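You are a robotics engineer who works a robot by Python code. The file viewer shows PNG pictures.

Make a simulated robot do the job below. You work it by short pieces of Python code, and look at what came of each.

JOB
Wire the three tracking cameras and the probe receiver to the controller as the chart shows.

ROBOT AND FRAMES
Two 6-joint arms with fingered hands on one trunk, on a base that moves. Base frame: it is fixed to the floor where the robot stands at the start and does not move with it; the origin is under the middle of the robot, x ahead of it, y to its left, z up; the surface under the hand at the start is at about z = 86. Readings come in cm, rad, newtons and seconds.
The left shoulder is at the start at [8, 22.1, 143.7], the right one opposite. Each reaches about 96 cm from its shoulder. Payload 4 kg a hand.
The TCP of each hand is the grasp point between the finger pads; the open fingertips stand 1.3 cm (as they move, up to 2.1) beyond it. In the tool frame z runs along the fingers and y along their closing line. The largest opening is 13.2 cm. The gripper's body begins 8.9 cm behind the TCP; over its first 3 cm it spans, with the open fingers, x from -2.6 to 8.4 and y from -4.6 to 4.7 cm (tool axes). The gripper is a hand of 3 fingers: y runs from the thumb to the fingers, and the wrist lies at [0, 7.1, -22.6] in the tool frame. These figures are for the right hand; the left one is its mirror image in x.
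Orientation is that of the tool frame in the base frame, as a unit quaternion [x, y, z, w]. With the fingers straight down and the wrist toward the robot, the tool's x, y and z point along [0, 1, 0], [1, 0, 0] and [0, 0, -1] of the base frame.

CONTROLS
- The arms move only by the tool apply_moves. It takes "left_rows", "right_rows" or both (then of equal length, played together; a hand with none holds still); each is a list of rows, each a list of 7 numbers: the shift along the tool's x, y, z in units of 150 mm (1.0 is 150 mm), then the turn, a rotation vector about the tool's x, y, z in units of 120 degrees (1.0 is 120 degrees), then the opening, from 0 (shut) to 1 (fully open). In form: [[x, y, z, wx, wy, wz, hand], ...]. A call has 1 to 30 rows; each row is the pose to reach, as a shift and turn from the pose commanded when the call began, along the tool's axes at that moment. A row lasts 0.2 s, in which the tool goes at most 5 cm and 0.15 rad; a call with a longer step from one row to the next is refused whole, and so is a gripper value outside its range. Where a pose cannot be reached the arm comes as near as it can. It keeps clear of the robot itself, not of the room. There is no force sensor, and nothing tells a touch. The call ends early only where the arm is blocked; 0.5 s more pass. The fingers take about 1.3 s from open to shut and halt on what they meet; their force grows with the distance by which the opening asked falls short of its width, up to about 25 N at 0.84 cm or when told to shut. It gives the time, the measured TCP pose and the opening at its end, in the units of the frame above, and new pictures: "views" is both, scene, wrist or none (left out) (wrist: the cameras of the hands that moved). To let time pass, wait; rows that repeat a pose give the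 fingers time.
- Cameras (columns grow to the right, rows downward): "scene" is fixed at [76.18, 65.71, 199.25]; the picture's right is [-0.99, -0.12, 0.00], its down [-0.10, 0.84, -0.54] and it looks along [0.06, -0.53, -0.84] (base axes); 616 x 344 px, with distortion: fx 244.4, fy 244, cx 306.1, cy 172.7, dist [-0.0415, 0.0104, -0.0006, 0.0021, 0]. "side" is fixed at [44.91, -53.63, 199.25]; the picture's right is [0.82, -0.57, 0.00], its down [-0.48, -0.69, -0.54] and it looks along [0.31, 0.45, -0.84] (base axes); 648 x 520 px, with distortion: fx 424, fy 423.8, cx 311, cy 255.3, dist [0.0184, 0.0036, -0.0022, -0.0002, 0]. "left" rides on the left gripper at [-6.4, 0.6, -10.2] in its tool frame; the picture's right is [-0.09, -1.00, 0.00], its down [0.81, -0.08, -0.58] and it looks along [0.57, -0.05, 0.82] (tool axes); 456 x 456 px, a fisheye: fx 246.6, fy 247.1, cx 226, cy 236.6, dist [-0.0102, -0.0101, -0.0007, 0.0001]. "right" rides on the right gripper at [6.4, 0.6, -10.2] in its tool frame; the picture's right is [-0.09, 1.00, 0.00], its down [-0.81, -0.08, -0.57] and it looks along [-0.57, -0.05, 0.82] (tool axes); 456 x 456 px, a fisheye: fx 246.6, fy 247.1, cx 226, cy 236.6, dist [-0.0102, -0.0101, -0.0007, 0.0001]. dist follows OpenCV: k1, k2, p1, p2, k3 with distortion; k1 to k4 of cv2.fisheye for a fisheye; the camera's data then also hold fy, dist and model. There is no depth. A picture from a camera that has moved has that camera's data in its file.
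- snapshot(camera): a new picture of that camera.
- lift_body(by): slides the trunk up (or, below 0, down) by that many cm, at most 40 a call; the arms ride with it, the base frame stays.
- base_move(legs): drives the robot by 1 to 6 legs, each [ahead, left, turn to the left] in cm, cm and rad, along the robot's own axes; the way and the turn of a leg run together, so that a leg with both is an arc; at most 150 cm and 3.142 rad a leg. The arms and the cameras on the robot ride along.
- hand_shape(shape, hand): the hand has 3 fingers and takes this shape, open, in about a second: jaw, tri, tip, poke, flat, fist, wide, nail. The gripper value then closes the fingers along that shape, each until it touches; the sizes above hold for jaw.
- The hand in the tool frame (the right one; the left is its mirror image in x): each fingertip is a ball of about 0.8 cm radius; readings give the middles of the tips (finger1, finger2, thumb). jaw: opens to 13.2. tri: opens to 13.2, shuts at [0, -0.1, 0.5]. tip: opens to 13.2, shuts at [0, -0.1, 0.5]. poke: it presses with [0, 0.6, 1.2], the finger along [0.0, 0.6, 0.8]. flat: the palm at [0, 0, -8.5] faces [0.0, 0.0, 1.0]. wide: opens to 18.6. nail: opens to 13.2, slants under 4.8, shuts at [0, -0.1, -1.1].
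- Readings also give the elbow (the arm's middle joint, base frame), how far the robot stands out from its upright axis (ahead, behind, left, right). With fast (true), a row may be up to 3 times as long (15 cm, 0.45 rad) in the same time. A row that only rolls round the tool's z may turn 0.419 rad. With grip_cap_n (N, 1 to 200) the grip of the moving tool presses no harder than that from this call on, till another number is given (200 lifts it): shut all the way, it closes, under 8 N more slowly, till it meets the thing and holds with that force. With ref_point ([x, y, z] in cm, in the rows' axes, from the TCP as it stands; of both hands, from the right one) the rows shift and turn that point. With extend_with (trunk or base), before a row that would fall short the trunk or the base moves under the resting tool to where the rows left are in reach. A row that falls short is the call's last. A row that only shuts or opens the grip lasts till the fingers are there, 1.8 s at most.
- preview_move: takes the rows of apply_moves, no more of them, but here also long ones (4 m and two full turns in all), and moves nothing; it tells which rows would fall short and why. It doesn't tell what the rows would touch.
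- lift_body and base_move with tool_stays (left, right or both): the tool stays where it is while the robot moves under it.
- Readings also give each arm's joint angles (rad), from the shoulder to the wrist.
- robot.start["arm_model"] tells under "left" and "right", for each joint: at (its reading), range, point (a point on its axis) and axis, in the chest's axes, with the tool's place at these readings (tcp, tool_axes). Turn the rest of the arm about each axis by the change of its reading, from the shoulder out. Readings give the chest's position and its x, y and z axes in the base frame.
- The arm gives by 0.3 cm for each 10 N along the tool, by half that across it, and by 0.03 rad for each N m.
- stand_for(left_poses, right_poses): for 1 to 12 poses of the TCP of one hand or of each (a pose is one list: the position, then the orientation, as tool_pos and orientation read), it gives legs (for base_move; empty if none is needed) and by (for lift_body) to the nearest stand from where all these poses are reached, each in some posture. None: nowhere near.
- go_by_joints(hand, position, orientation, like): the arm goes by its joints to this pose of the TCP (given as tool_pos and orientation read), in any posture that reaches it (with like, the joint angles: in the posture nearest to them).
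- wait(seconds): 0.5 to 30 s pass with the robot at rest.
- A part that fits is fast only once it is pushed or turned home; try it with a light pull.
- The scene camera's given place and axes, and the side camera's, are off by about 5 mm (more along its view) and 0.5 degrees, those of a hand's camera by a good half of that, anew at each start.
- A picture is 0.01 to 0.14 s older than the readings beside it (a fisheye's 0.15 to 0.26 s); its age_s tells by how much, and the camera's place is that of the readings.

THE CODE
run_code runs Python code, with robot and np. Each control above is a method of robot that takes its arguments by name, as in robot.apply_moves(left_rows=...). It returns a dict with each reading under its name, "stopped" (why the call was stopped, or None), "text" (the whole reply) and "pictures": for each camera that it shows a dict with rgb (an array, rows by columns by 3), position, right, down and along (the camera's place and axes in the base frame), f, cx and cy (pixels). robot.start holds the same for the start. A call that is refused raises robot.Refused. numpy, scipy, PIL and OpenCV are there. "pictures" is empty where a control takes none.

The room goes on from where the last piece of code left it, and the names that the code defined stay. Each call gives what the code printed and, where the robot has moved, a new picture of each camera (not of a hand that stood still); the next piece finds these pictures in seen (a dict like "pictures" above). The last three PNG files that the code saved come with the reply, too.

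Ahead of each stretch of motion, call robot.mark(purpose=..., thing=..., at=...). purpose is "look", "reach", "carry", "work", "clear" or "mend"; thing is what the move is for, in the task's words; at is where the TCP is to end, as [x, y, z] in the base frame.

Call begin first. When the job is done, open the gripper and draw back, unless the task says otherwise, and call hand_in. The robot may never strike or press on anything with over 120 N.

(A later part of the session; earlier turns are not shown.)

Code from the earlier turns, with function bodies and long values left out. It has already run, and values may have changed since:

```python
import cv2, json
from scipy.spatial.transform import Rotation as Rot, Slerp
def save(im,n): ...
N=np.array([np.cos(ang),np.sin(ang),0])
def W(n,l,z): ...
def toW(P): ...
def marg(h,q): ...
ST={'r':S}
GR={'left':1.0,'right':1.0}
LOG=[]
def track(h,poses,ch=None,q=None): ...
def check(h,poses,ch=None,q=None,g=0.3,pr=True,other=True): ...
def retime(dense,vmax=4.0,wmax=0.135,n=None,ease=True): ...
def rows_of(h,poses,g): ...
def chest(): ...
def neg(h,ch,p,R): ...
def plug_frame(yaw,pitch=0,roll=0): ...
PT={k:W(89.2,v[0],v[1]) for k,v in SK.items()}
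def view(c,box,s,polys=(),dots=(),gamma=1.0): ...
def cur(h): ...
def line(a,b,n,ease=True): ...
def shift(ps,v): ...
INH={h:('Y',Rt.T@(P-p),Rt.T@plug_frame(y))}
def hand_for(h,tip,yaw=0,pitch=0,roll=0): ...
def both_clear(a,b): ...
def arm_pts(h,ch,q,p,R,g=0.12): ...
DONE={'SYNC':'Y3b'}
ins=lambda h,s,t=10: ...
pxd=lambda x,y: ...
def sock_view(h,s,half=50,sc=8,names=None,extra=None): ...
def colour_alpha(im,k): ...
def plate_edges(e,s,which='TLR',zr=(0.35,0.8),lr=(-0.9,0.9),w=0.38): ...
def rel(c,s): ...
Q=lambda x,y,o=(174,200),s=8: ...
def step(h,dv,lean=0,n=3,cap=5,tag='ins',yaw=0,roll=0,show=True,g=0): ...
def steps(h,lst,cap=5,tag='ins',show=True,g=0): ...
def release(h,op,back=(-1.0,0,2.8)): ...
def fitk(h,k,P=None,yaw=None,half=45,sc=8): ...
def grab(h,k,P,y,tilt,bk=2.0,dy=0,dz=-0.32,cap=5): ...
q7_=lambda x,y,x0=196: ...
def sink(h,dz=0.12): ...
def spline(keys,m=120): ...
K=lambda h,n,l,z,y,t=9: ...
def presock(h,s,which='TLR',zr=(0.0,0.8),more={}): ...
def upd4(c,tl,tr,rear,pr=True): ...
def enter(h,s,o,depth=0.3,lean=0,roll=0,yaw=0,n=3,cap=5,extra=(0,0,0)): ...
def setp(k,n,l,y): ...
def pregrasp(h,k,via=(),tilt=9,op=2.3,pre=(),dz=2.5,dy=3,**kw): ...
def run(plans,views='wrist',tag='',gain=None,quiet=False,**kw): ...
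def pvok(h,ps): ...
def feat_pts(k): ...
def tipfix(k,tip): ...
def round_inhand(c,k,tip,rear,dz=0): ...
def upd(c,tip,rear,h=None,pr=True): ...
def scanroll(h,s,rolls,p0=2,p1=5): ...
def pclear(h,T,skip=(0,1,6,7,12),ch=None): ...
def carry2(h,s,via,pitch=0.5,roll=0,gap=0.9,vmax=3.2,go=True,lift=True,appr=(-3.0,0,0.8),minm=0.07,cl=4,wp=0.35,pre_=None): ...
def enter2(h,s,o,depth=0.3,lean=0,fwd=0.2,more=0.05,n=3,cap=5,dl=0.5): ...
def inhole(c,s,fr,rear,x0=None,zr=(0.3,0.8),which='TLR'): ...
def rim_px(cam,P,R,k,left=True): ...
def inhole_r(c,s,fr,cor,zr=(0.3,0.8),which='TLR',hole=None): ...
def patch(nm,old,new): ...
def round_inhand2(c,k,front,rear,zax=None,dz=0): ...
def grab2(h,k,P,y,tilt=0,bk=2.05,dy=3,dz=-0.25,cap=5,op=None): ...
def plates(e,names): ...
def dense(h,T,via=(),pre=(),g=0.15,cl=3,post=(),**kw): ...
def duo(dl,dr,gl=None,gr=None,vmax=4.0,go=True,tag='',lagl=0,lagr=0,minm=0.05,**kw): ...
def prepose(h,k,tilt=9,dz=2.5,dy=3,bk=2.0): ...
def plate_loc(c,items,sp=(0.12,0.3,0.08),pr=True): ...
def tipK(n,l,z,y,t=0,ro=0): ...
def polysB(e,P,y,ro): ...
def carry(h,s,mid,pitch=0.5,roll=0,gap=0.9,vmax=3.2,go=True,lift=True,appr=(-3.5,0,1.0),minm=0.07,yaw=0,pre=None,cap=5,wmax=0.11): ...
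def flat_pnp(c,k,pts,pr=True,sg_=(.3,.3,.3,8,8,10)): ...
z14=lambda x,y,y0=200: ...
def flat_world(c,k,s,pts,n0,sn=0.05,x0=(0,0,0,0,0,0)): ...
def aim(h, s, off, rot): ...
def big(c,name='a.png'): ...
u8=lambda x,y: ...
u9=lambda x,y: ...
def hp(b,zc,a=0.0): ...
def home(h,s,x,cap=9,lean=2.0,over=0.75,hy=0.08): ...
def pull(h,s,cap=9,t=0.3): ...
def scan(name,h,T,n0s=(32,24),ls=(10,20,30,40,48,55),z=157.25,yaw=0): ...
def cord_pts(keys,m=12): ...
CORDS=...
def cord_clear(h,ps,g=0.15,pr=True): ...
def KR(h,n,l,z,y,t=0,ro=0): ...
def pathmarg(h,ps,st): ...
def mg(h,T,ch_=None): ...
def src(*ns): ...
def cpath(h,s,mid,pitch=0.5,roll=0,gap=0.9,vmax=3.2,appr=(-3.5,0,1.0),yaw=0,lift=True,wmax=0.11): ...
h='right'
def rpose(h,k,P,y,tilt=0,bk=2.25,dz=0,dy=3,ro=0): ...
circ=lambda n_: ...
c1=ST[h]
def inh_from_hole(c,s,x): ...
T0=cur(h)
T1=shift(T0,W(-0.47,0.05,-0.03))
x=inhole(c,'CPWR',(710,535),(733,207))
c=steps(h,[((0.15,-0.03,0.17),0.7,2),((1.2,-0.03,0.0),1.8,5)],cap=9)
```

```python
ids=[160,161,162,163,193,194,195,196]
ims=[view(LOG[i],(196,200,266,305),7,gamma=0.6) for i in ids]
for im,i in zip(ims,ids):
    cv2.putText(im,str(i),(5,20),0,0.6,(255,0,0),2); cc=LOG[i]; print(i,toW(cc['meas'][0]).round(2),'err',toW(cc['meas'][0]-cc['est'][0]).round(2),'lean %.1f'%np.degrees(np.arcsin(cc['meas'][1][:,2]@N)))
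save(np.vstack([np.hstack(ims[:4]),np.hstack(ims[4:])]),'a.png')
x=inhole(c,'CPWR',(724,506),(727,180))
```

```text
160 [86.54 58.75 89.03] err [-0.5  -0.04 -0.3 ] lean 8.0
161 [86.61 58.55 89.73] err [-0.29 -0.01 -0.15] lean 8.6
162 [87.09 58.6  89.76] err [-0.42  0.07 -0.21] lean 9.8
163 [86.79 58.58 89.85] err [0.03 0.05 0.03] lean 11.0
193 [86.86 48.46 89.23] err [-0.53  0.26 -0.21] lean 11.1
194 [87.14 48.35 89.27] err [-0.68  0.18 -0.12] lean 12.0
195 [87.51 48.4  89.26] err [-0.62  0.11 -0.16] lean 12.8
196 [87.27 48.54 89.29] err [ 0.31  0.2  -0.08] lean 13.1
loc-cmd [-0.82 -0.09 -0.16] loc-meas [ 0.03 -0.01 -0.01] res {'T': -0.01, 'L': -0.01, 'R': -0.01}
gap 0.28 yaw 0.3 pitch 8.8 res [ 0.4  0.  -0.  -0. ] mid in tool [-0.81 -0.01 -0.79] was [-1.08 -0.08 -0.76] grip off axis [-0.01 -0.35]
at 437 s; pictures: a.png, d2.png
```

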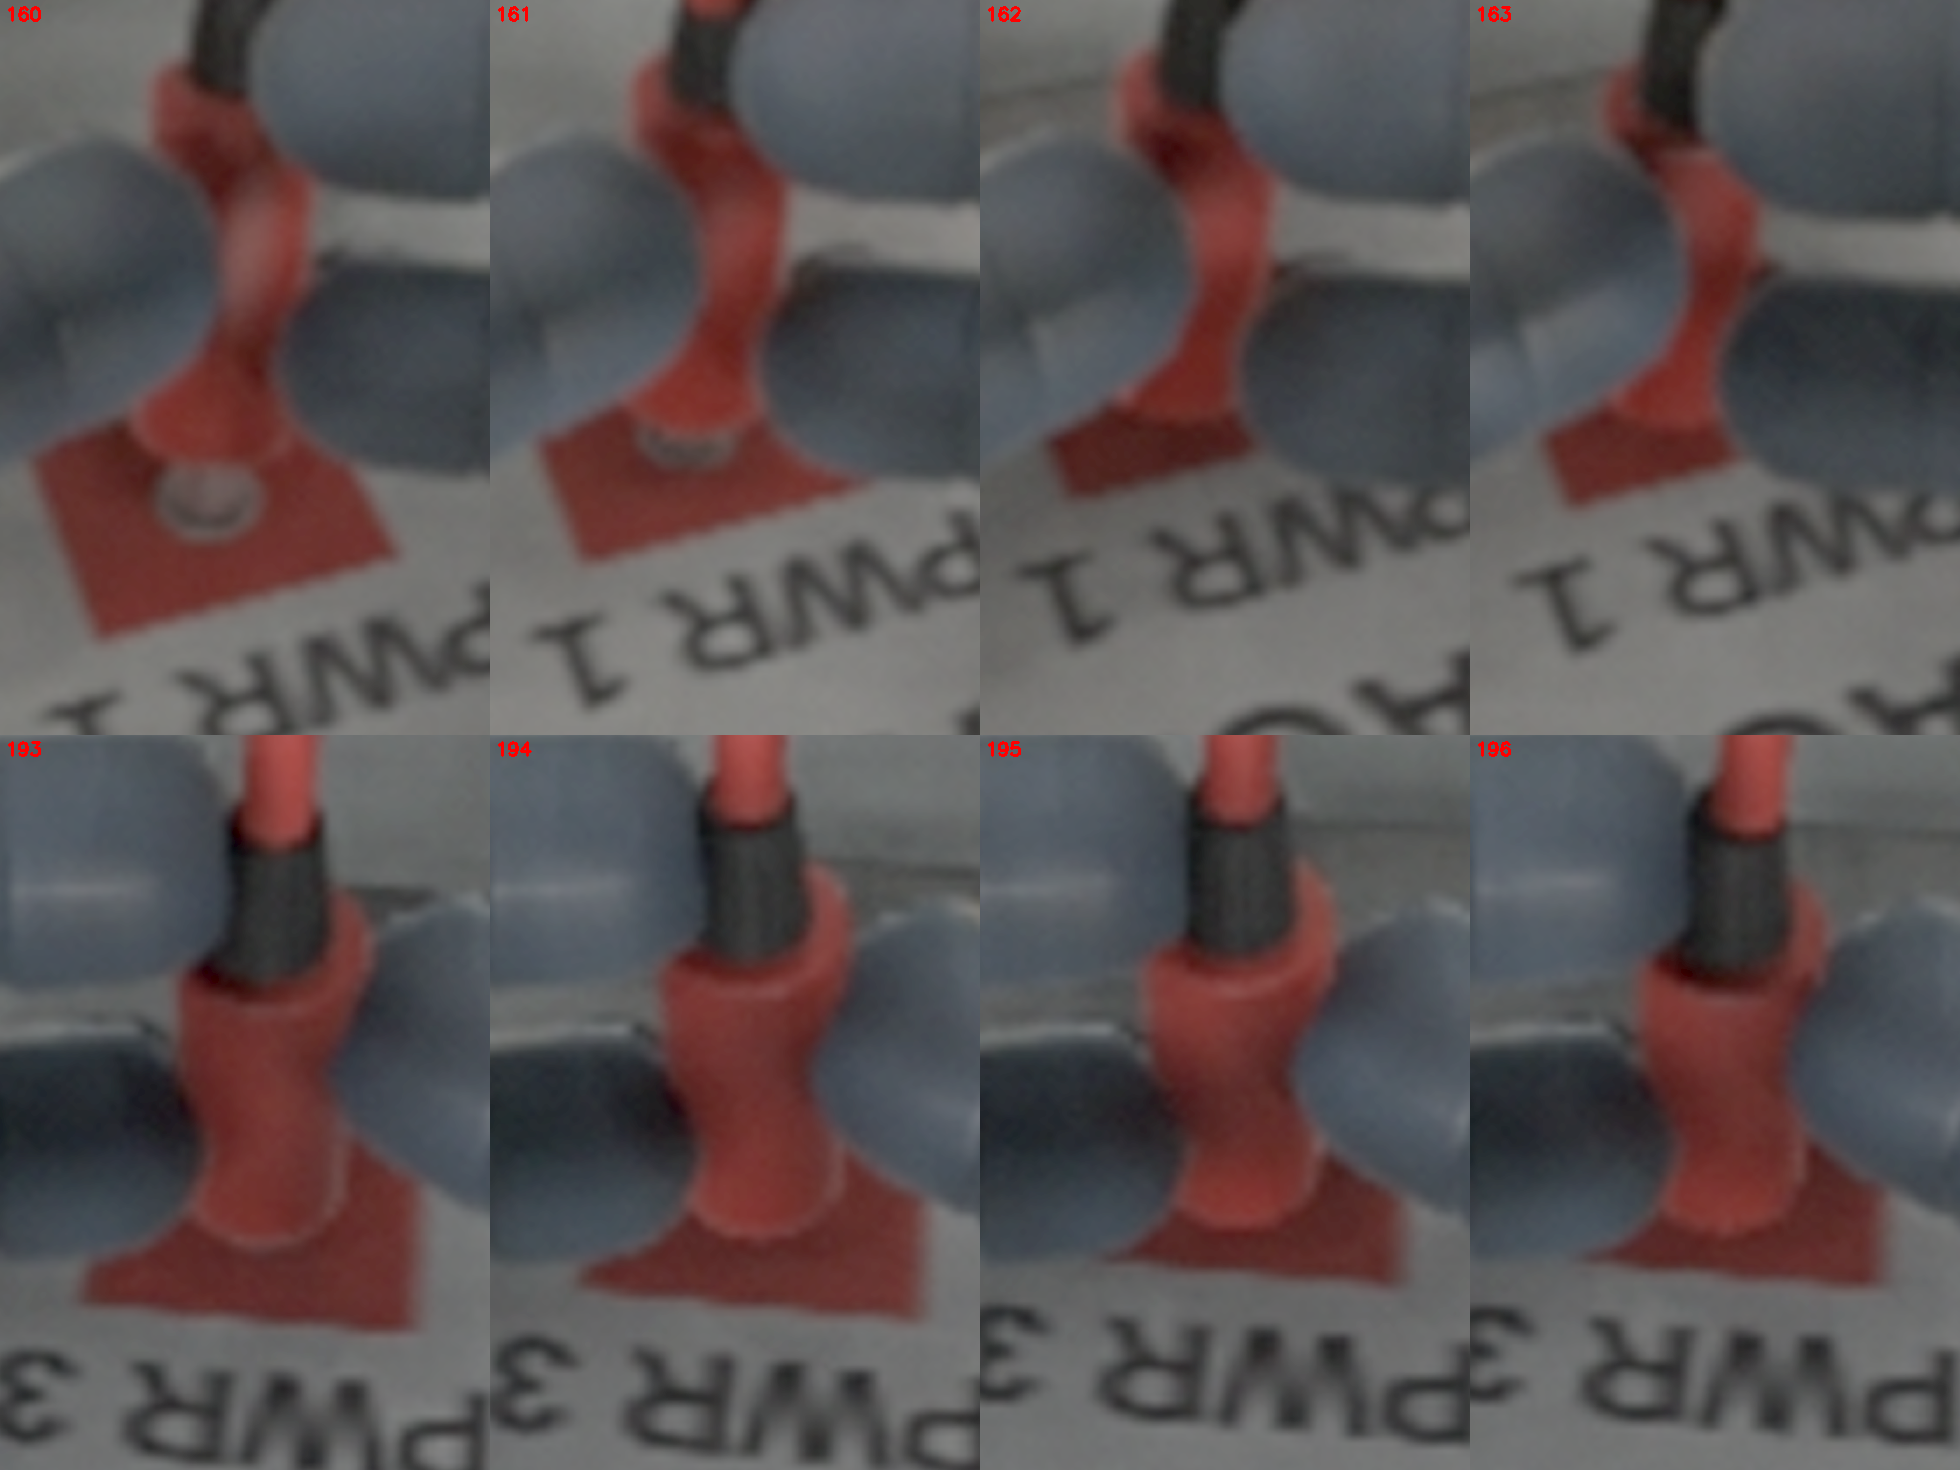

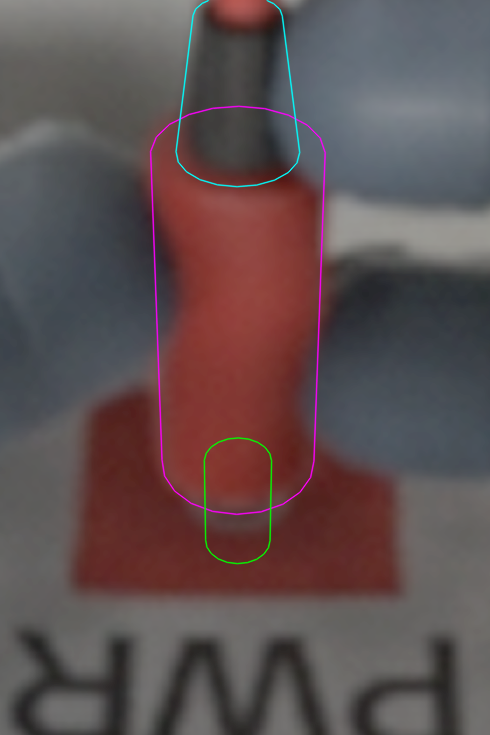

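```python
robot.mark(purpose='work',thing='press red power plug home in camera C PWR',at=(cur(h)[0]+W(0.1,0,0.45)).tolist())
c=steps(h,[((-0.62,0.0,0.05),0,2),((0,0,0.42),0,3),((0.75,0,0.0),0.5,4)],cap=9); big(c)
```

```text
clear (-1.1, 4, 15, 0.47)
right W [ 87.37  25.62 102.17] err [-0.54 -0.06 -0.16] [ 0.1 -0.  -0.3] open 0.55 [[1.21, 1.14, -1.15], [-1.24, 1.05, -1.01], [0.02, -1.08, -1.23]] t 438.9
at 439 s; pictures: scene, right, side, d1.png, a.png
```

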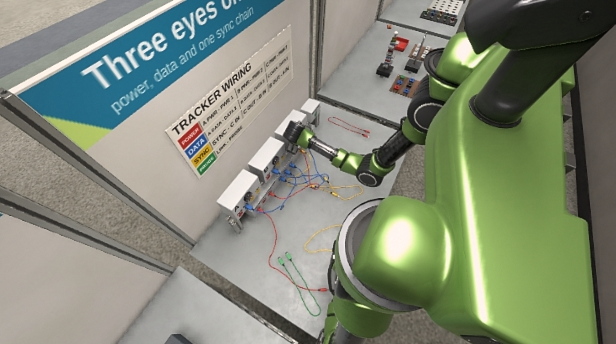

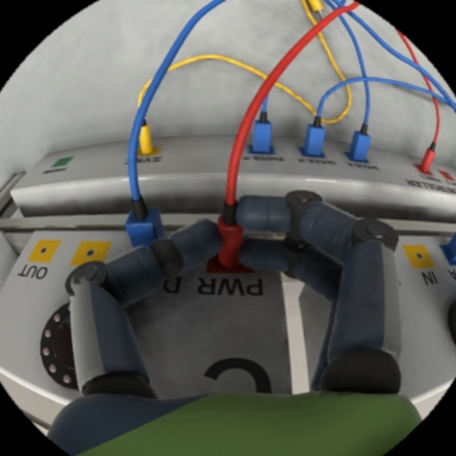

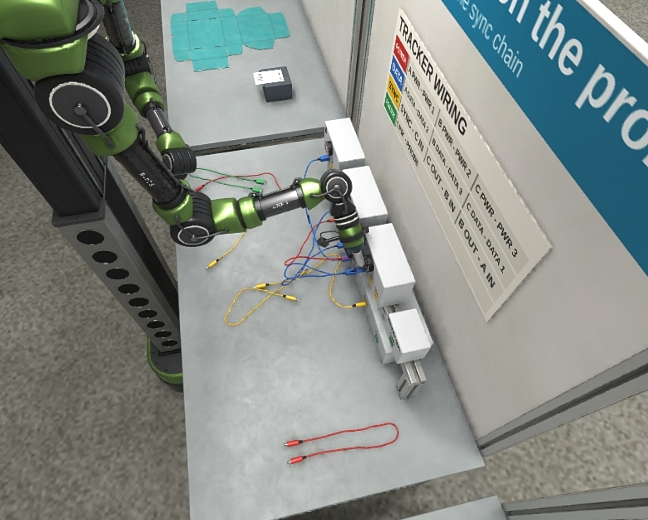

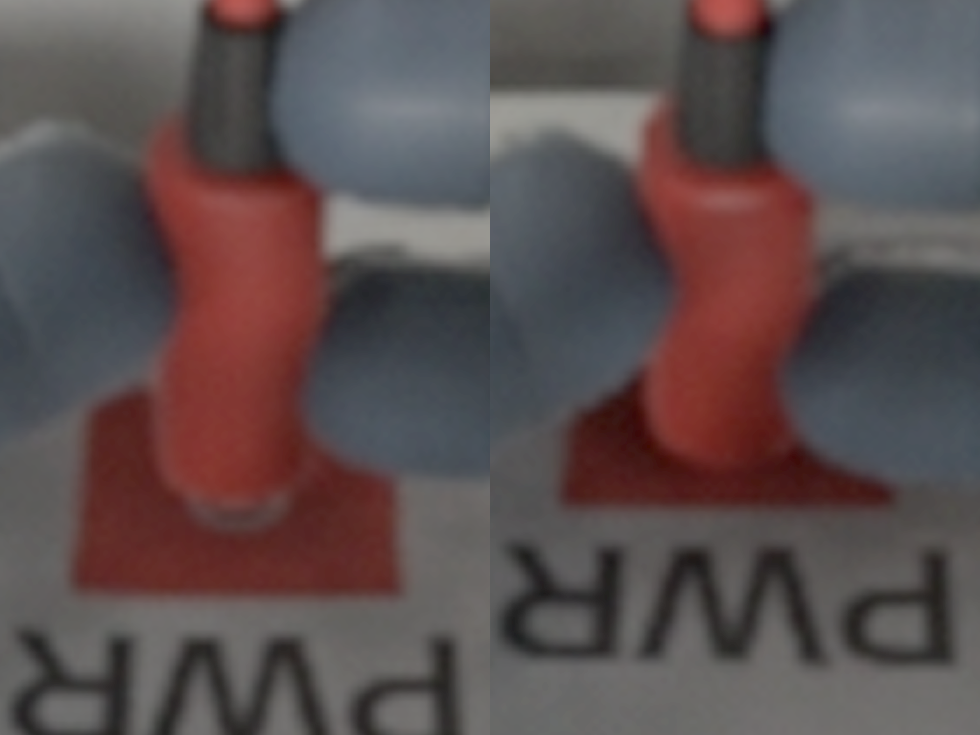

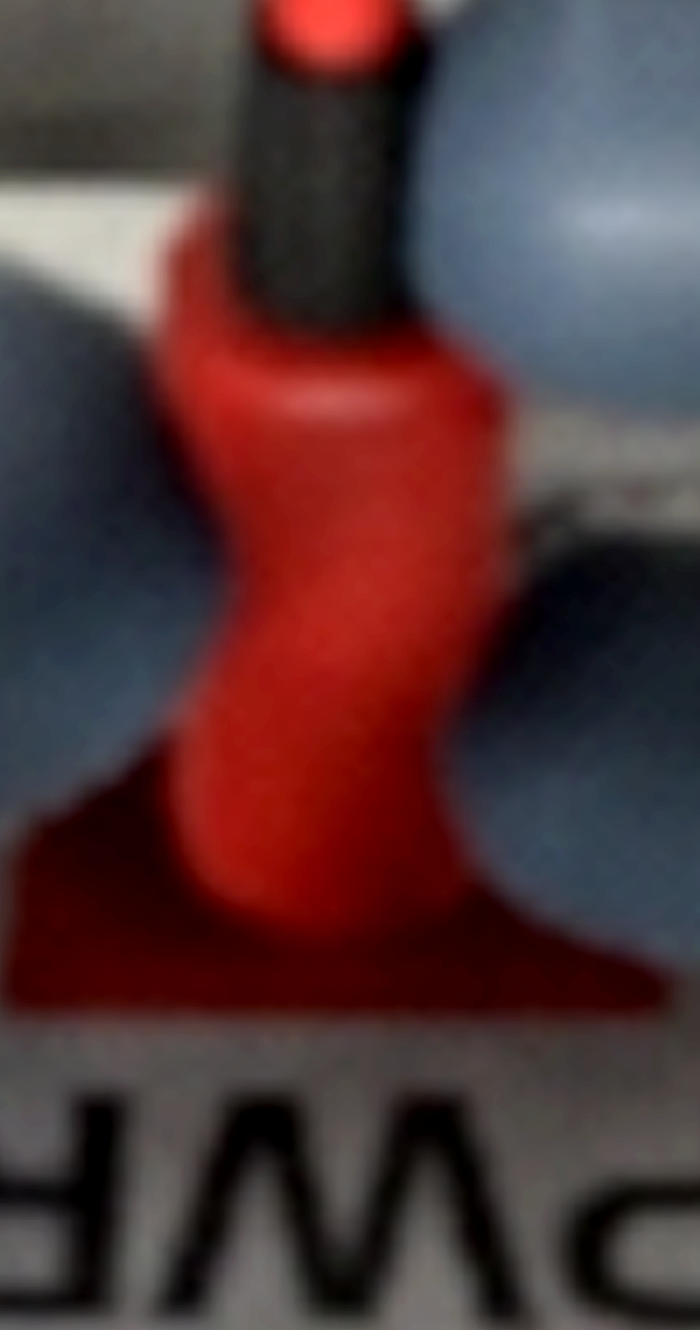

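```python
x=inhole(c,'CPWR',(724,466),(727,177)); c=pull(h,'CPWR')
```

```text
loc-cmd [-1.01  0.24  0.15] loc-meas [-0.47  0.29  0.31] res {'T': -0.04, 'L': -0.26, 'R': -0.26}
gap -0.04 yaw -6.7 pitch 3.3 res [-5.5 -0.9  0.  -0. ] mid in tool [-1.05 -0.19 -0.11] was [-1.08 -0.08 -0.76] grip off axis [ 0.23 -0.11]
clear (-0.2, 4, 15, 0.46)
right W [ 87.25  25.69 102.12] err [ 0.27 -0.01 -0.2 ] [ 0.2 -0.2 -0. ] open 0.52 [[1.21, 1.14, -1.15], [-1.2, 0.99, -1.13], [-0.03, -1.28, -1.22]] t 440.0
at 440 s; pictures: scene, side, d2.png, d1.png
```

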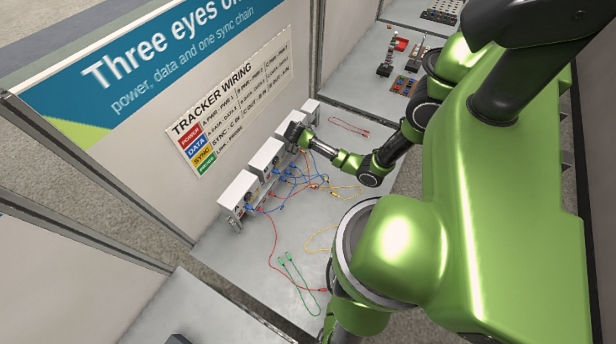

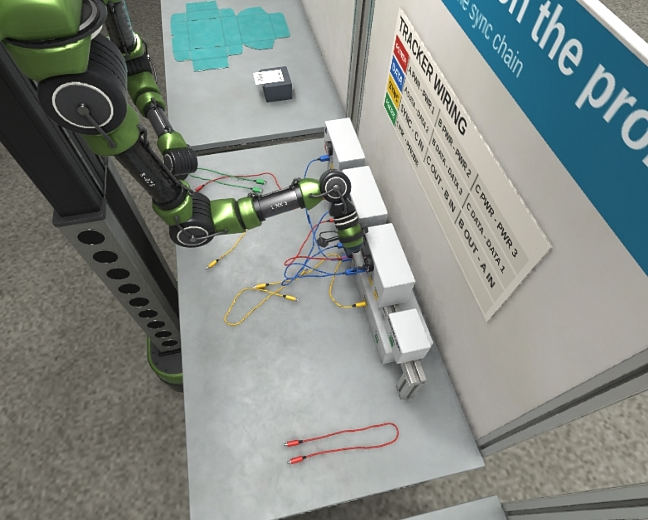

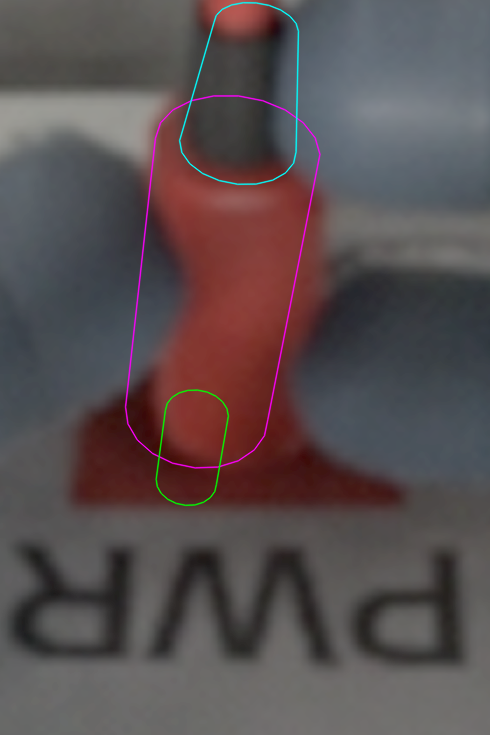

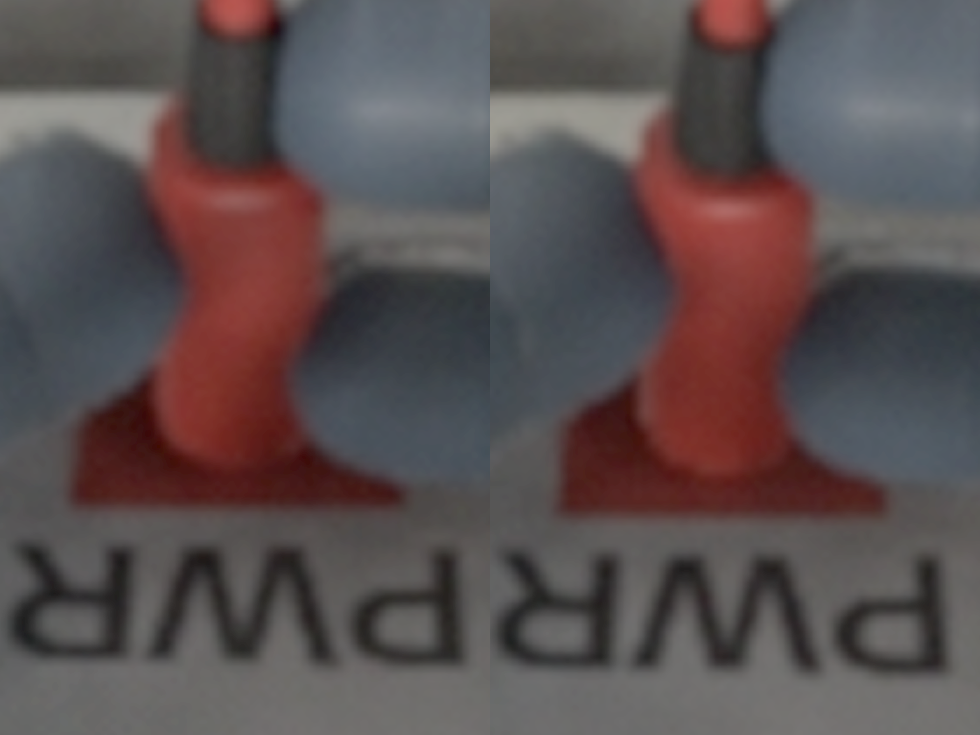

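```python
DONE.append('CPWR') if isinstance(DONE,list) else DONE.add('CPWR')
print(DONE); ch=chest()
CORDS['R2']=cord_pts([(85,48.3,89.9),(79,46,89.8),(73,39,92),(72,34,96),(76,30,101),(81,26.5,102.7),(85,25.7,102.9)]) if 0 else None
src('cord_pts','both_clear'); CORDS.pop('R2')
h='left'
upd(ST['left'],q7_(750-490+1,617),q7_(788-490,203))
for pitch,yaw,roll in ((1,0,0),(3,0,0),(3,-3,0),(3,-3,-2),(3,-3,2),(5,-3,0)):
    Tp=hand_for(h,PT['BIN'],yaw,pitch,roll); Th=hand_for(h,PT['BIN']+1.2*N,yaw,pitch+5,roll)
    print(pitch,yaw,roll,'lean %.1f'%np.degrees(np.arcsin(Tp[1][:,2]@N)),toW(Tp[1][:,2]).round(2),pclear(h,Tp),pclear(h,Th))
```

```text
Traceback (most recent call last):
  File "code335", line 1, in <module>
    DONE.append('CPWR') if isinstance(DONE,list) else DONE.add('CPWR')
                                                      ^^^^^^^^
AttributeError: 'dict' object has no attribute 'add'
at 440 s; pictures: none, as the robot has not moved
```

```python
DONE['CPWR']='R2a'; print(DONE); ch=chest()
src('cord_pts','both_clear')
h='left'
upd(ST['left'],q7_(261,617),q7_(298,203))
for pitch,yaw,roll in ((1,0,0),(3,0,0),(3,-3,0),(3,-3,-2),(3,-3,2),(5,-3,0)):
    Tp=hand_for(h,PT['BIN'],yaw,pitch,roll); Th=hand_for(h,PT['BIN']+1.2*N,yaw,pitch+5,roll)
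    print(pitch,yaw,roll,'lean %.1f'%np.degrees(np.arcsin(Tp[1][:,2]@N)),toW(Tp[1][:,2]).round(2),pclear(h,Tp),pclear(h,Th))
```

```text
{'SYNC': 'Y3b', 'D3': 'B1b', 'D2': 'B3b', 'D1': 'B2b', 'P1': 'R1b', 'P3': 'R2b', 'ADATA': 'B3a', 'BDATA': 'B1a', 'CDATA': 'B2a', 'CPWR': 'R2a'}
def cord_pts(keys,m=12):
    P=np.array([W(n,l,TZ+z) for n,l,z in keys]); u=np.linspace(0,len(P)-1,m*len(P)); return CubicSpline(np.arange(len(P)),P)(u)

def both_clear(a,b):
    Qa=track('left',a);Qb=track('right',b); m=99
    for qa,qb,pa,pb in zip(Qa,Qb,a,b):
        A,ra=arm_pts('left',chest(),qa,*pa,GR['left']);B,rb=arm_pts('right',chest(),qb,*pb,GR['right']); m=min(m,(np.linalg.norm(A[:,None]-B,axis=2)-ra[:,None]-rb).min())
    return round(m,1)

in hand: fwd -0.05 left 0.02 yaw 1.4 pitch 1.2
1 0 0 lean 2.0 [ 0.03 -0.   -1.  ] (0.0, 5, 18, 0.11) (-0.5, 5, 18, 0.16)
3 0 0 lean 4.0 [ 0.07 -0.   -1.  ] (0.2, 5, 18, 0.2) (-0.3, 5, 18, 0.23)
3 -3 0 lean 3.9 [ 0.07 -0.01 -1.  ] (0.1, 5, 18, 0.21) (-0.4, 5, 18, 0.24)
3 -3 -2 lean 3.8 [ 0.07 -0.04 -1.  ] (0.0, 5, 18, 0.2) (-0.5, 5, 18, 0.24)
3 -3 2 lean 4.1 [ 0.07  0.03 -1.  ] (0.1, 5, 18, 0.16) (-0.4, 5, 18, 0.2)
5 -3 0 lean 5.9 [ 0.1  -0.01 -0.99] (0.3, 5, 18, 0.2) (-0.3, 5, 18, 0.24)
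at 440 s; pictures: none, as the robot has not moved
```

```python
CORDS['R2']=cord_pts([(85,48.3,3.7),(79,46,3.7),(73,39,6),(72,34,10),(76,30,15),(81,26.5,16.5),(85,25.7,16.7)])
TL=hand_for('left',PT['BIN'],0,2,0); qL=neg('left',ch,*TL); A,ra=arm_pts('left',ch,qL,*TL,0.05)
for n_,l_,z_,y_ in ((66,18,106,0),(62,22,104,0),(56,28,102,0),(52,33,100,0),(56,22,102,10),(70,14,107,0)):
    T=K('right',n_,l_,z_,y_,15); q=neg('right',ch,*T); B,rb=arm_pts('right',ch,q,*T,0.15)
    print((n_,l_,z_),round(mg('right',T),2),(np.linalg.norm(A[:,None]-B,axis=2)-ra[:,None]-rb).min().round(1))
h='left'
mid=[KR(h,44,66,90,40,5,-13),KR(h,49,64.5,92,12,12,-11),KR(h,57,57,97,-12,22,-6),KR(h,67,48,103,-18,24,0),KR(h,76,41.5,105,-10,14,0)]
ps=cpath(h,'BIN',mid,pitch=2,roll=0,appr=(-3,0.6,1.0),lift=False); check(h,ps,g=0.05,other=False); cord_clear(h,ps,g=0.05); pvok(h,ps)
```

```text
(66, 18, 106) 0.3 11.5
(62, 22, 104) 0.27 12.7
(56, 28, 102) 0.26 14.8
(52, 33, 100) 0.14 13.5
(56, 22, 102) 0.25 18.4
(70, 14, 107) 0.38 9.5
left {'n': 27, 'marg': np.float64(-0.04), 'at': 23, 'jstep': np.float64(0.29), 'clear': (0.8, 5, 18), 'cat': 26, 'other': None, 'qend': [-0.81, 0.82, 0.57, -0.54, -1.84, -0.82]}
{'B1': (1.0, 26, 13), 'B2': (11.2, 25, 9), 'B3': (12.3, 26, 6), 'R2': (6.8, 24, 8)} of 27
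preview: left hand would fall short: row 22, 23, 24, 25, 26, 27 (row 22: the arm would meet the other arm; short by 3.3 cm and 0.07 rad; no clear posture reaches the last pose from here; it does with the base 0.0 cm ahead and -20.0 to the left; it does with the tool turned by [-0.471, 0.227, -0.035] rad abou
at 440 s; pictures: scene, side
```

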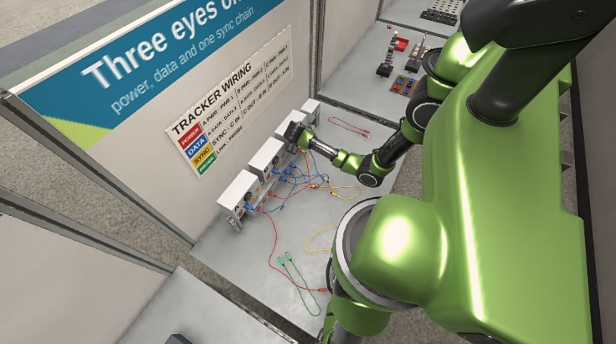

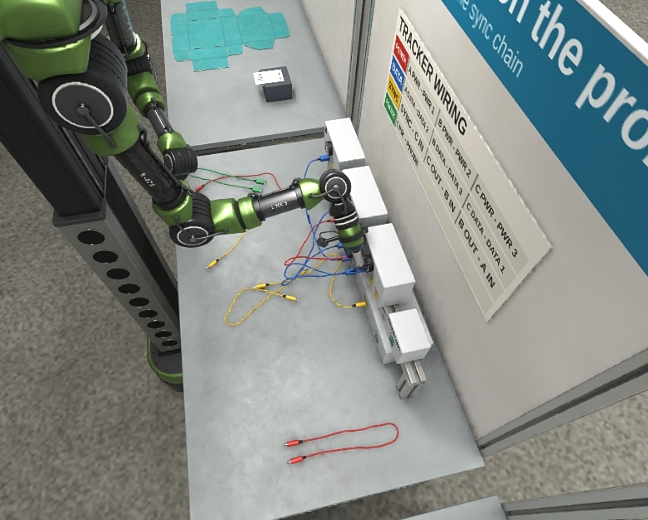

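```python
mid=[KR(h,44,66,90,40,5,-13),KR(h,49,64.5,92,12,12,-11),KR(h,57,57,97,-12,22,-6),KR(h,67,48,102.5,-18,26,0),KR(h,76,41.8,104.3,-12,20,0),KR(h,81.3,39.2,103.7,-5,10,0)]
pl=cpath(h,'BIN',mid,pitch=2.5,roll=0,appr=(-1.3,0.1,0.15),lift=False,vmax=3.0); Qs=track(h,pl); print([round(float(marg(h,q)),2) for q in Qs]); cord_clear(h,pl,g=0.05)
T0=cur('right'); keys=[T0,shift(T0,W(-0.6,0,1.3)),shift(T0,W(-2.2,0,3.2)),K('right',76,24.5,107.5,0,16),K('right',63,23,105,0,16)]
pr_=retime(spline(keys),4); check('right',pr_,g=0.14,other=False); cord_clear('right',pr_,g=0.14)
a=pl; b=pr_+[pr_[-1]]*(len(pl)-len(pr_)); print(len(a),len(pr_),both_clear(a,b))
print(robot.preview_move(left_rows=rows_of('left',a[:30],0),right_rows=rows_of('right',b[:30],0.14))['text'][:400])
```

```text
[0.3, 0.28, 0.26, 0.24, 0.23, 0.22, 0.2, 0.17, 0.14, 0.11, 0.09, 0.07, 0.07, 0.08, 0.08, 0.08, 0.08, 0.08, 0.08, 0.08, 0.07, 0.06, 0.05, 0.04, 0.03, 0.06, 0.13, 0.16]
{'B1': (0.6, 24, 12), 'B2': (11.0, 26, 9), 'B3': (12.2, 26, 6), 'R2': (6.5, 25, 8)} of 28
right {'n': 9, 'marg': np.float64(0.25), 'at': 8, 'jstep': np.float64(0.14), 'clear': (0.3, 4, 15), 'cat': 0, 'other': None, 'qend': [0.15, -0.58, 2.32, -0.66, -1.39, -1.61]}
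{'B1': (10.3, 3, 1), 'B2': (2.1, 0, 12), 'B3': (14.4, 0, 1), 'R2': (1.1, 0, 0)} of 9
28 9 -1.7
every row is in reach
left fingertips at the last pose, as now bent (base frame): [[91.6, 2.6, 102.8], [93.8, 1.5, 103.0], [93.6, 4.0, 103.1]]
right fingertips at the last pose, as now bent (base frame): [[66.5, -1.3, 104.6], [68.6, -2.3, 105.2], [66.7, -3.8, 105.0]]
at 440 s; pictures: scene, side
```

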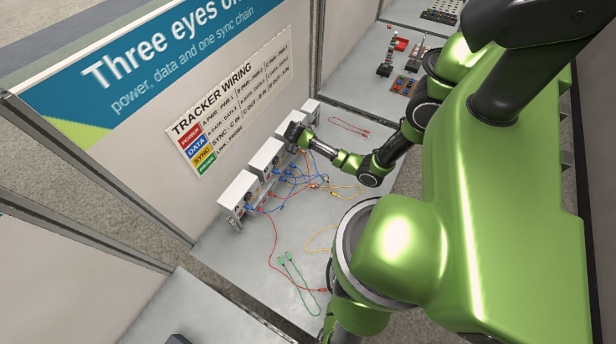

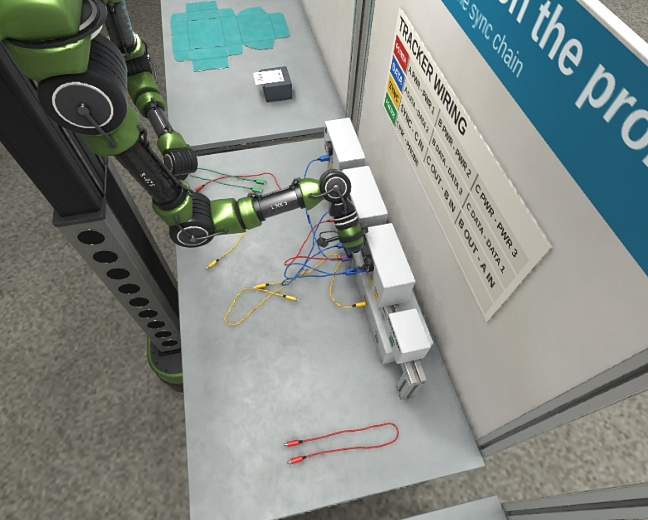

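```python
mid=[KR(h,44,66,90,40,5,-13),KR(h,49,64.5,92,12,12,-14),KR(h,57,57,97,-12,22,-12),KR(h,67,48,102.5,-18,26,-8),KR(h,76,41.8,104.6,-12,21,-7),KR(h,81.3,39.2,104,-5,12,-4)]
pl=cpath(h,'BIN',mid,pitch=2.5,roll=0,appr=(-1.3,0.1,0.2),lift=False,vmax=3.0); Qs=track(h,pl); print([round(float(marg(h,q)),2) for q in Qs]); cord_clear(h,pl,g=0.05)
keys=[T0,shift(T0,W(-0.6,0,1.3)),shift(T0,W(-2.2,0,3.2)),K('right',75,22,107,0,16),K('right',60,15,103,0,16)]
pr_=retime(spline(keys),4); check('right',pr_,g=0.14,other=False); cord_clear('right',pr_,g=0.14)
a=pl; b=pr_+[pr_[-1]]*(len(pl)-len(pr_)); print(len(a),len(pr_),both_clear(a,b))
print(robot.preview_move(left_rows=rows_of('left',a[:30],0),right_rows=rows_of('right',b[:30],0.14))['text'][:100])
```

```text
[0.3, 0.28, 0.26, 0.24, 0.23, 0.22, 0.21, 0.2, 0.18, 0.17, 0.17, 0.17, 0.17, 0.18, 0.19, 0.19, 0.18, 0.18, 0.17, 0.16, 0.14, 0.12, 0.11, 0.09, 0.08, 0.06, 0.07, 0.13, 0.16]
{'B1': (0.7, 25, 12), 'B2': (11.0, 27, 9), 'B3': (12.2, 28, 6), 'R2': (6.7, 26, 8)} of 29
right {'n': 11, 'marg': np.float64(0.31), 'at': 9, 'jstep': np.float64(0.13), 'clear': (0.2, 4, 15), 'cat': 0, 'other': None, 'qend': [0.66, -0.57, 2.25, -0.45, -1.07, -2.03]}
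{'B1': (10.5, 0, 3), 'B2': (2.1, 0, 12), 'B3': (14.4, 0, 1), 'R2': (1.0, 0, 0)} of 11
29 11 8.1
right hand would fall short: row 8, 9, 10, 11, 12, 13, 14, 15, 16, 17, 18, 19, 20, 21, 22, 23, 24, 2
at 440 s; pictures: scene, side
```

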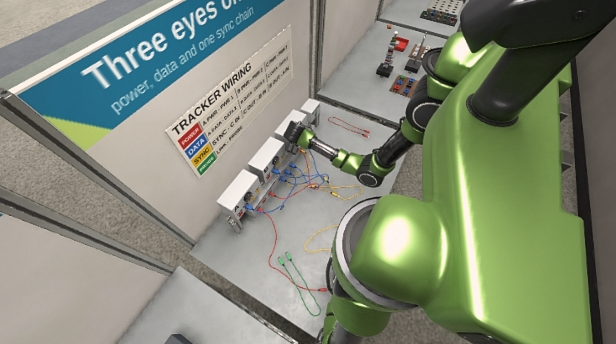

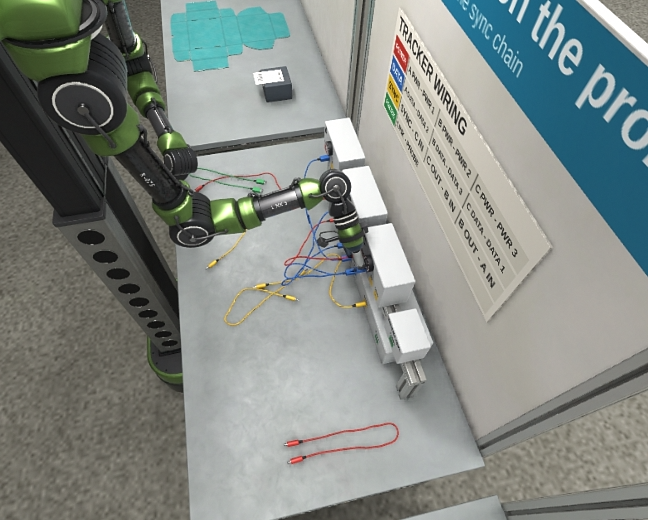

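```python
t=robot.preview_move(right_rows=rows_of('right',pr_,0.14))['text']; print(t[:500])
for end in (K('right',64,17,103,-15,8),K('right',66,15,103,-20,5),K('right',62,19,101,-15,8)):
    keys=[T0,shift(T0,W(-0.6,0,1.3)),shift(T0,W(-2.2,0,3.2)),K('right',76,22,107,-5,14),end]
    pr_=retime(spline(keys),4); d=check('right',pr_,g=0.14,other=False); b=pr_+[pr_[-1]]*(len(pl)-len(pr_)); print(both_clear(a,b),robot.preview_move(left_rows=rows_of('left',a[:30],0),right_rows=rows_of('right',b[:30],0.14))['text'][:60])
```

```text
right hand would fall short: row 8, 9, 10, 11 (row 8: the arm would meet the robot's body; short by 0.5 cm and 0.0 rad; no clear posture reaches the last pose from here; it does with the base 10.0 cm ahead and 0.0 to the left; it does with the tool turned by [0.105, 0.244, 0.0] rad about the base axes; with extend_with the robot looks for a place from which the rows are in reach)
right fingertips at the last pose, as now bent (base frame): [[60.7, -7.5, 102.6], [62.8, -8.5, 103.2], [60.9, -10.1,
right {'n': 9, 'marg': np.float64(0.36), 'at': 2, 'jstep': np.float64(0.13), 'clear': (0.3, 4, 15), 'cat': 0, 'other': None, 'qend': [0.34, -0.38, 2.15, -0.69, -1.57, -1.67]}
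1.8 every row is in reach
left fingertips at the last pose, as n
right {'n': 9, 'marg': np.float64(0.34), 'at': 7, 'jstep': np.float64(0.13), 'clear': (0.3, 4, 15), 'cat': 0, 'other': None, 'qend': [0.38, -0.26, 2.07, -0.7, -1.67, -1.69]}
2.1 every row is in reach
left fingertips at the last pose, as n
right {'n': 10, 'marg': np.float64(0.36), 'at': 3, 'jstep': np.float64(0.12), 'clear': (0.3, 4, 15), 'cat': 0, 'other': None, 'qend': [0.29, -0.45, 2.15, -0.7, -1.54, -1.58]}
1.4 every row is in reach
left fingertips at the last pose, as n
at 440 s; pictures: scene, side
```

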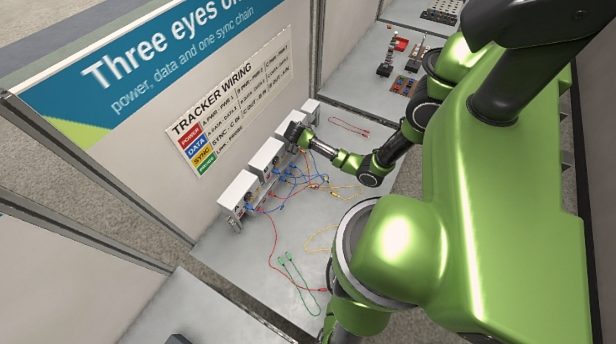

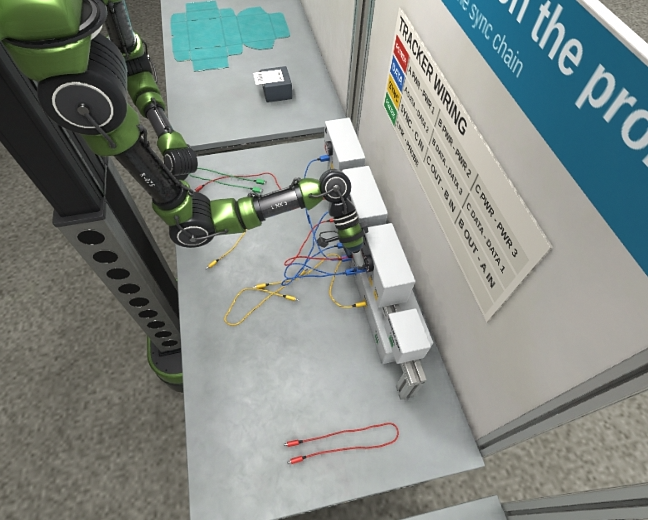

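```python
keys=[T0,shift(T0,W(-0.6,0,1.3)),shift(T0,W(-2.2,0,3.2)),K('right',76,21,107,-5,14),K('right',64,12,103,-18,7)]
pr_=retime(spline(keys),4); d=check('right',pr_,g=0.14,other=False); b=pr_+[pr_[-1]]*(len(pl)-len(pr_)); bc=both_clear(a,b)
t=robot.preview_move(left_rows=rows_of('left',a[:30],0),right_rows=rows_of('right',b[:30],0.14))['text']; print(bc,t[:60])
if bc>2 and t.startswith('every row'):
    release('right',1.7)
    robot.mark(purpose='carry',thing='yellow sync plug to camera B IN',at=a[-1][0].tolist())
    r=run({'left':(a,0),'right':(b,None)},tag='preBIN',grip_cap_n=9)
    h='left'; c=presock(h,'BIN')
```

```text
right {'n': 10, 'marg': np.float64(0.36), 'at': 2, 'jstep': np.float64(0.12), 'clear': (0.3, 4, 15), 'cat': 0, 'other': None, 'qend': [0.51, -0.3, 2.1, -0.66, -1.53, -1.79]}
5.7 every row is in reach
left fingertips at the last pose, as n
right W [ 87.22  25.73 102.32] err [0.25 0.03 0.  ] [ 0.1 -0.1  0.1] open 1.85  t 441.0
left W [ 85.18  37.99 101.93] err [ 0.04 -0.2   0.03] [ 0.   0.1 -0.1] open 0.09 [[-1.14, 0.48, -1.35], [1.11, 0.96, -1.02], [0.01, -0.89, -1.31]] t 447.9
right W [ 64.28  11.94 101.83] err [ 0.16 -0.02 -0.08] [-0.  -0.3  0. ] open 1.85  t 447.9
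loc-cmd [-0.06 -0.25 -0.11] loc-meas [-0.08 -0.15 -0.13] res {'T': 0.0, 'L': 0.01, 'R': 0.01}
tip-socket [-0.89 -0.3  -0.02] yaw -0.1 pitch 2.4 roll 0.0 lean 3.3
at 448 s; pictures: scene, right, left, side, d1.png
```

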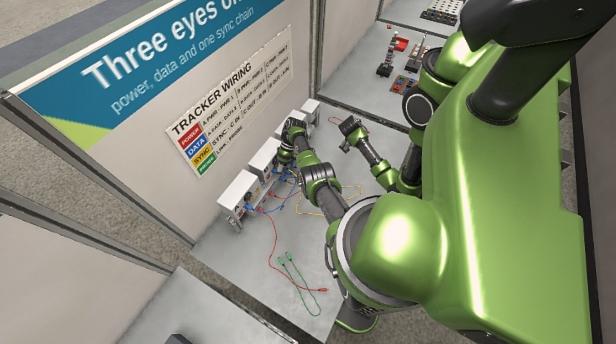

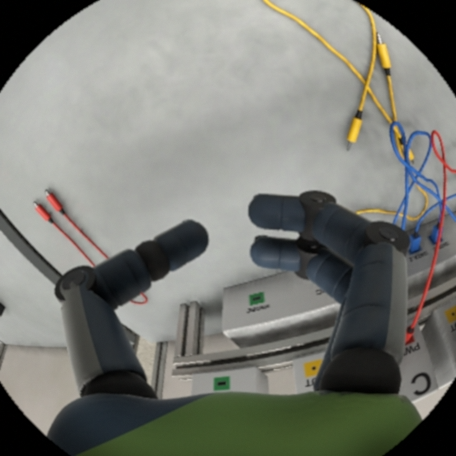

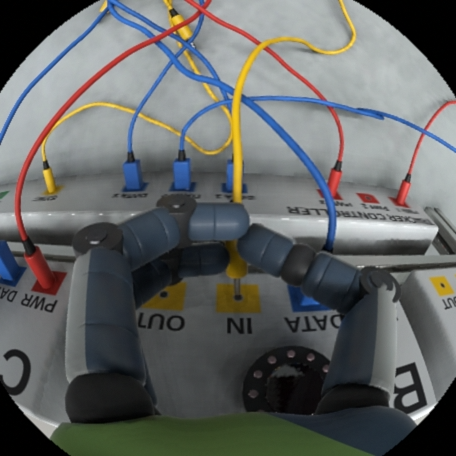

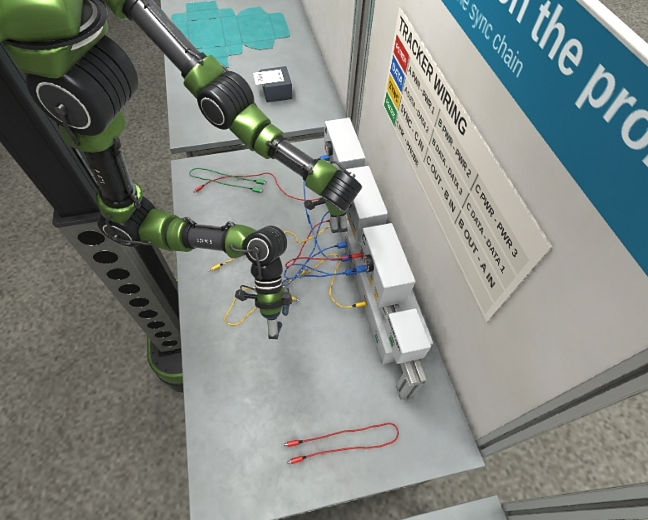

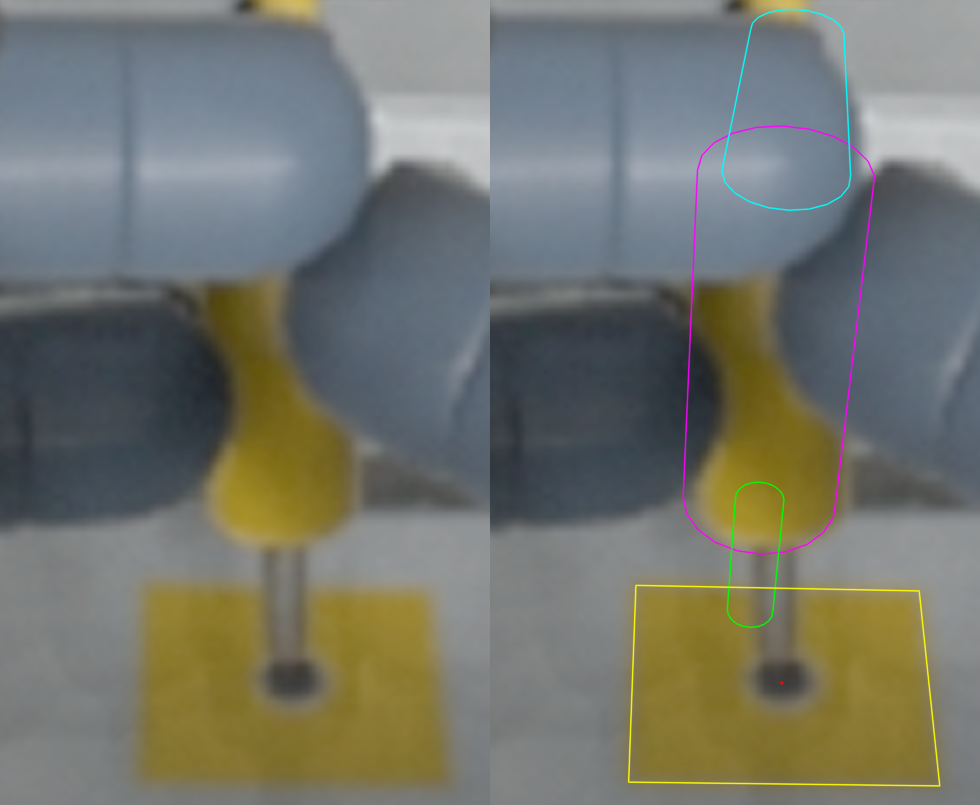

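```python
def zz(c,box=(216,190,256,305),s=10,lo=20,gain=1.6):
    im=view(c,box,s,gamma=0.8).astype(float); return np.clip((im-lo)*gain,0,255).astype(np.uint8)
cY0=[x for x in LOG if x.get('tag')=='drawY1a'][-1]
save(np.hstack([zz(cY0,gain=1.0,lo=0),zz(c)]),'a.png')
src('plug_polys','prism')
```

```text
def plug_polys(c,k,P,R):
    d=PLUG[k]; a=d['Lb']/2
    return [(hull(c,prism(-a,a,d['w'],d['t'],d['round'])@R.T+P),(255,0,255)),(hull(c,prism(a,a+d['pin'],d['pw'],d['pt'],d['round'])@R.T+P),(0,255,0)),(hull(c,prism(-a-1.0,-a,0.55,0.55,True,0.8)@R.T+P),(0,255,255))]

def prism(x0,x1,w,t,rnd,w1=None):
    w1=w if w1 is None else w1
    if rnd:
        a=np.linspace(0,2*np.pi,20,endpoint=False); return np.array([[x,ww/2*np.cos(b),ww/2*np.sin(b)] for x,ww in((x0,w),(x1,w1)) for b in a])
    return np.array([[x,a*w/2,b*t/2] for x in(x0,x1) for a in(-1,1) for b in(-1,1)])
at 448 s; pictures: a.png
```

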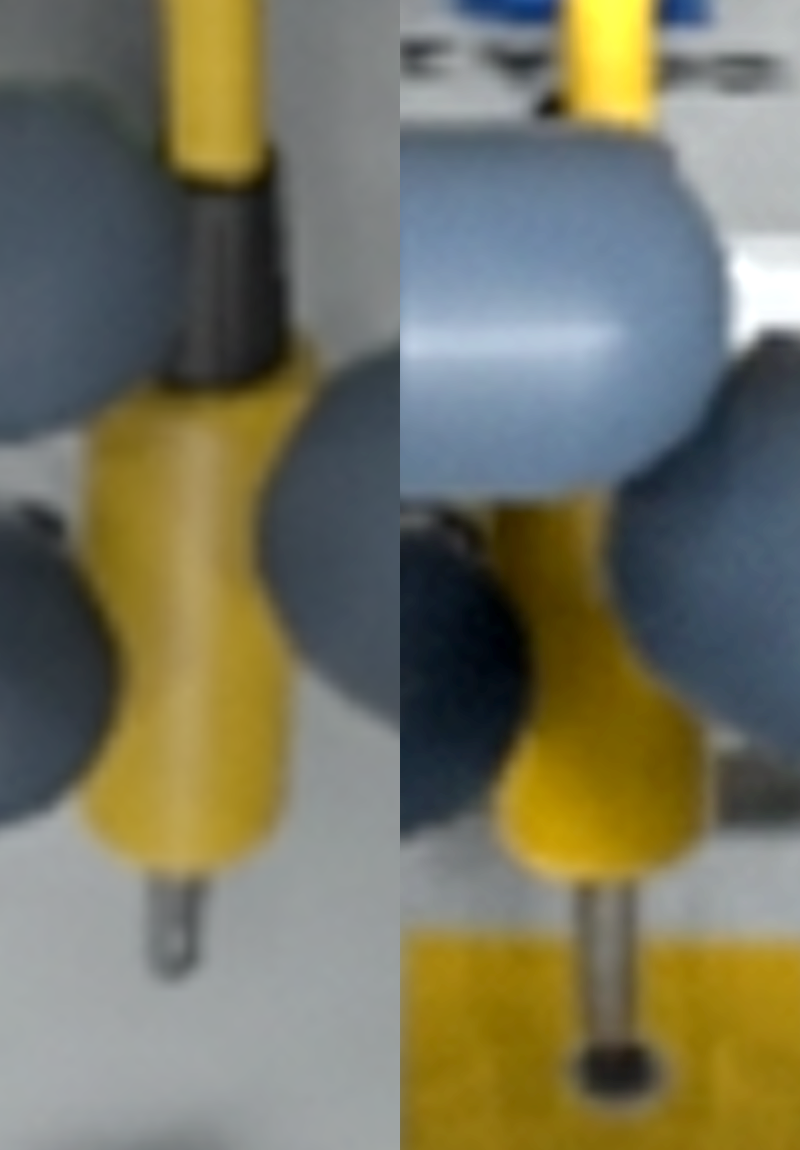

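```python
h='left'
Rp=plug_frame(0,0); k_,Pt_,Rp_=INH[h]; ax=Rp_[:,0]; fr_=Pt_+ax*1.4+np.array([0.15,-0.12,0]); Rn=Rp_@Rot.from_euler('ZY',[3,-17],degrees=True).as_matrix(); INH[h]=('Y',fr_-Rn[:,0]*1.4,Rn); rel(c,'BIN')
robot.mark(purpose='work',thing='yellow sync plug into camera B IN',at=(cur(h)[0]+W(0.8,0.03,-0.5)).tolist())
c=steps(h,[((0.55,0.04,-0.33),0,4)],cap=9); save(np.hstack([zz(LOG[-2] if LOG[-2]['name']=='left' else c),zz(c)]),'a.png')
```

```text
tip-socket [-0.8  -0.13  0.33] yaw 2.9 pitch 19.4 roll -0.1 lean 3.3
clear (0.2, 5, 18, 0.2)
left W [ 85.64  38.09 101.62] err [-0.07 -0.04  0.04] [ 0. -0. -0.] open 0.09 [[-1.14, 0.48, -1.35], [1.11, 0.96, -1.02], [0.01, -0.89, -1.31]] t 449.3
at 449 s; pictures: scene, left, side, d1.png, a.png
```

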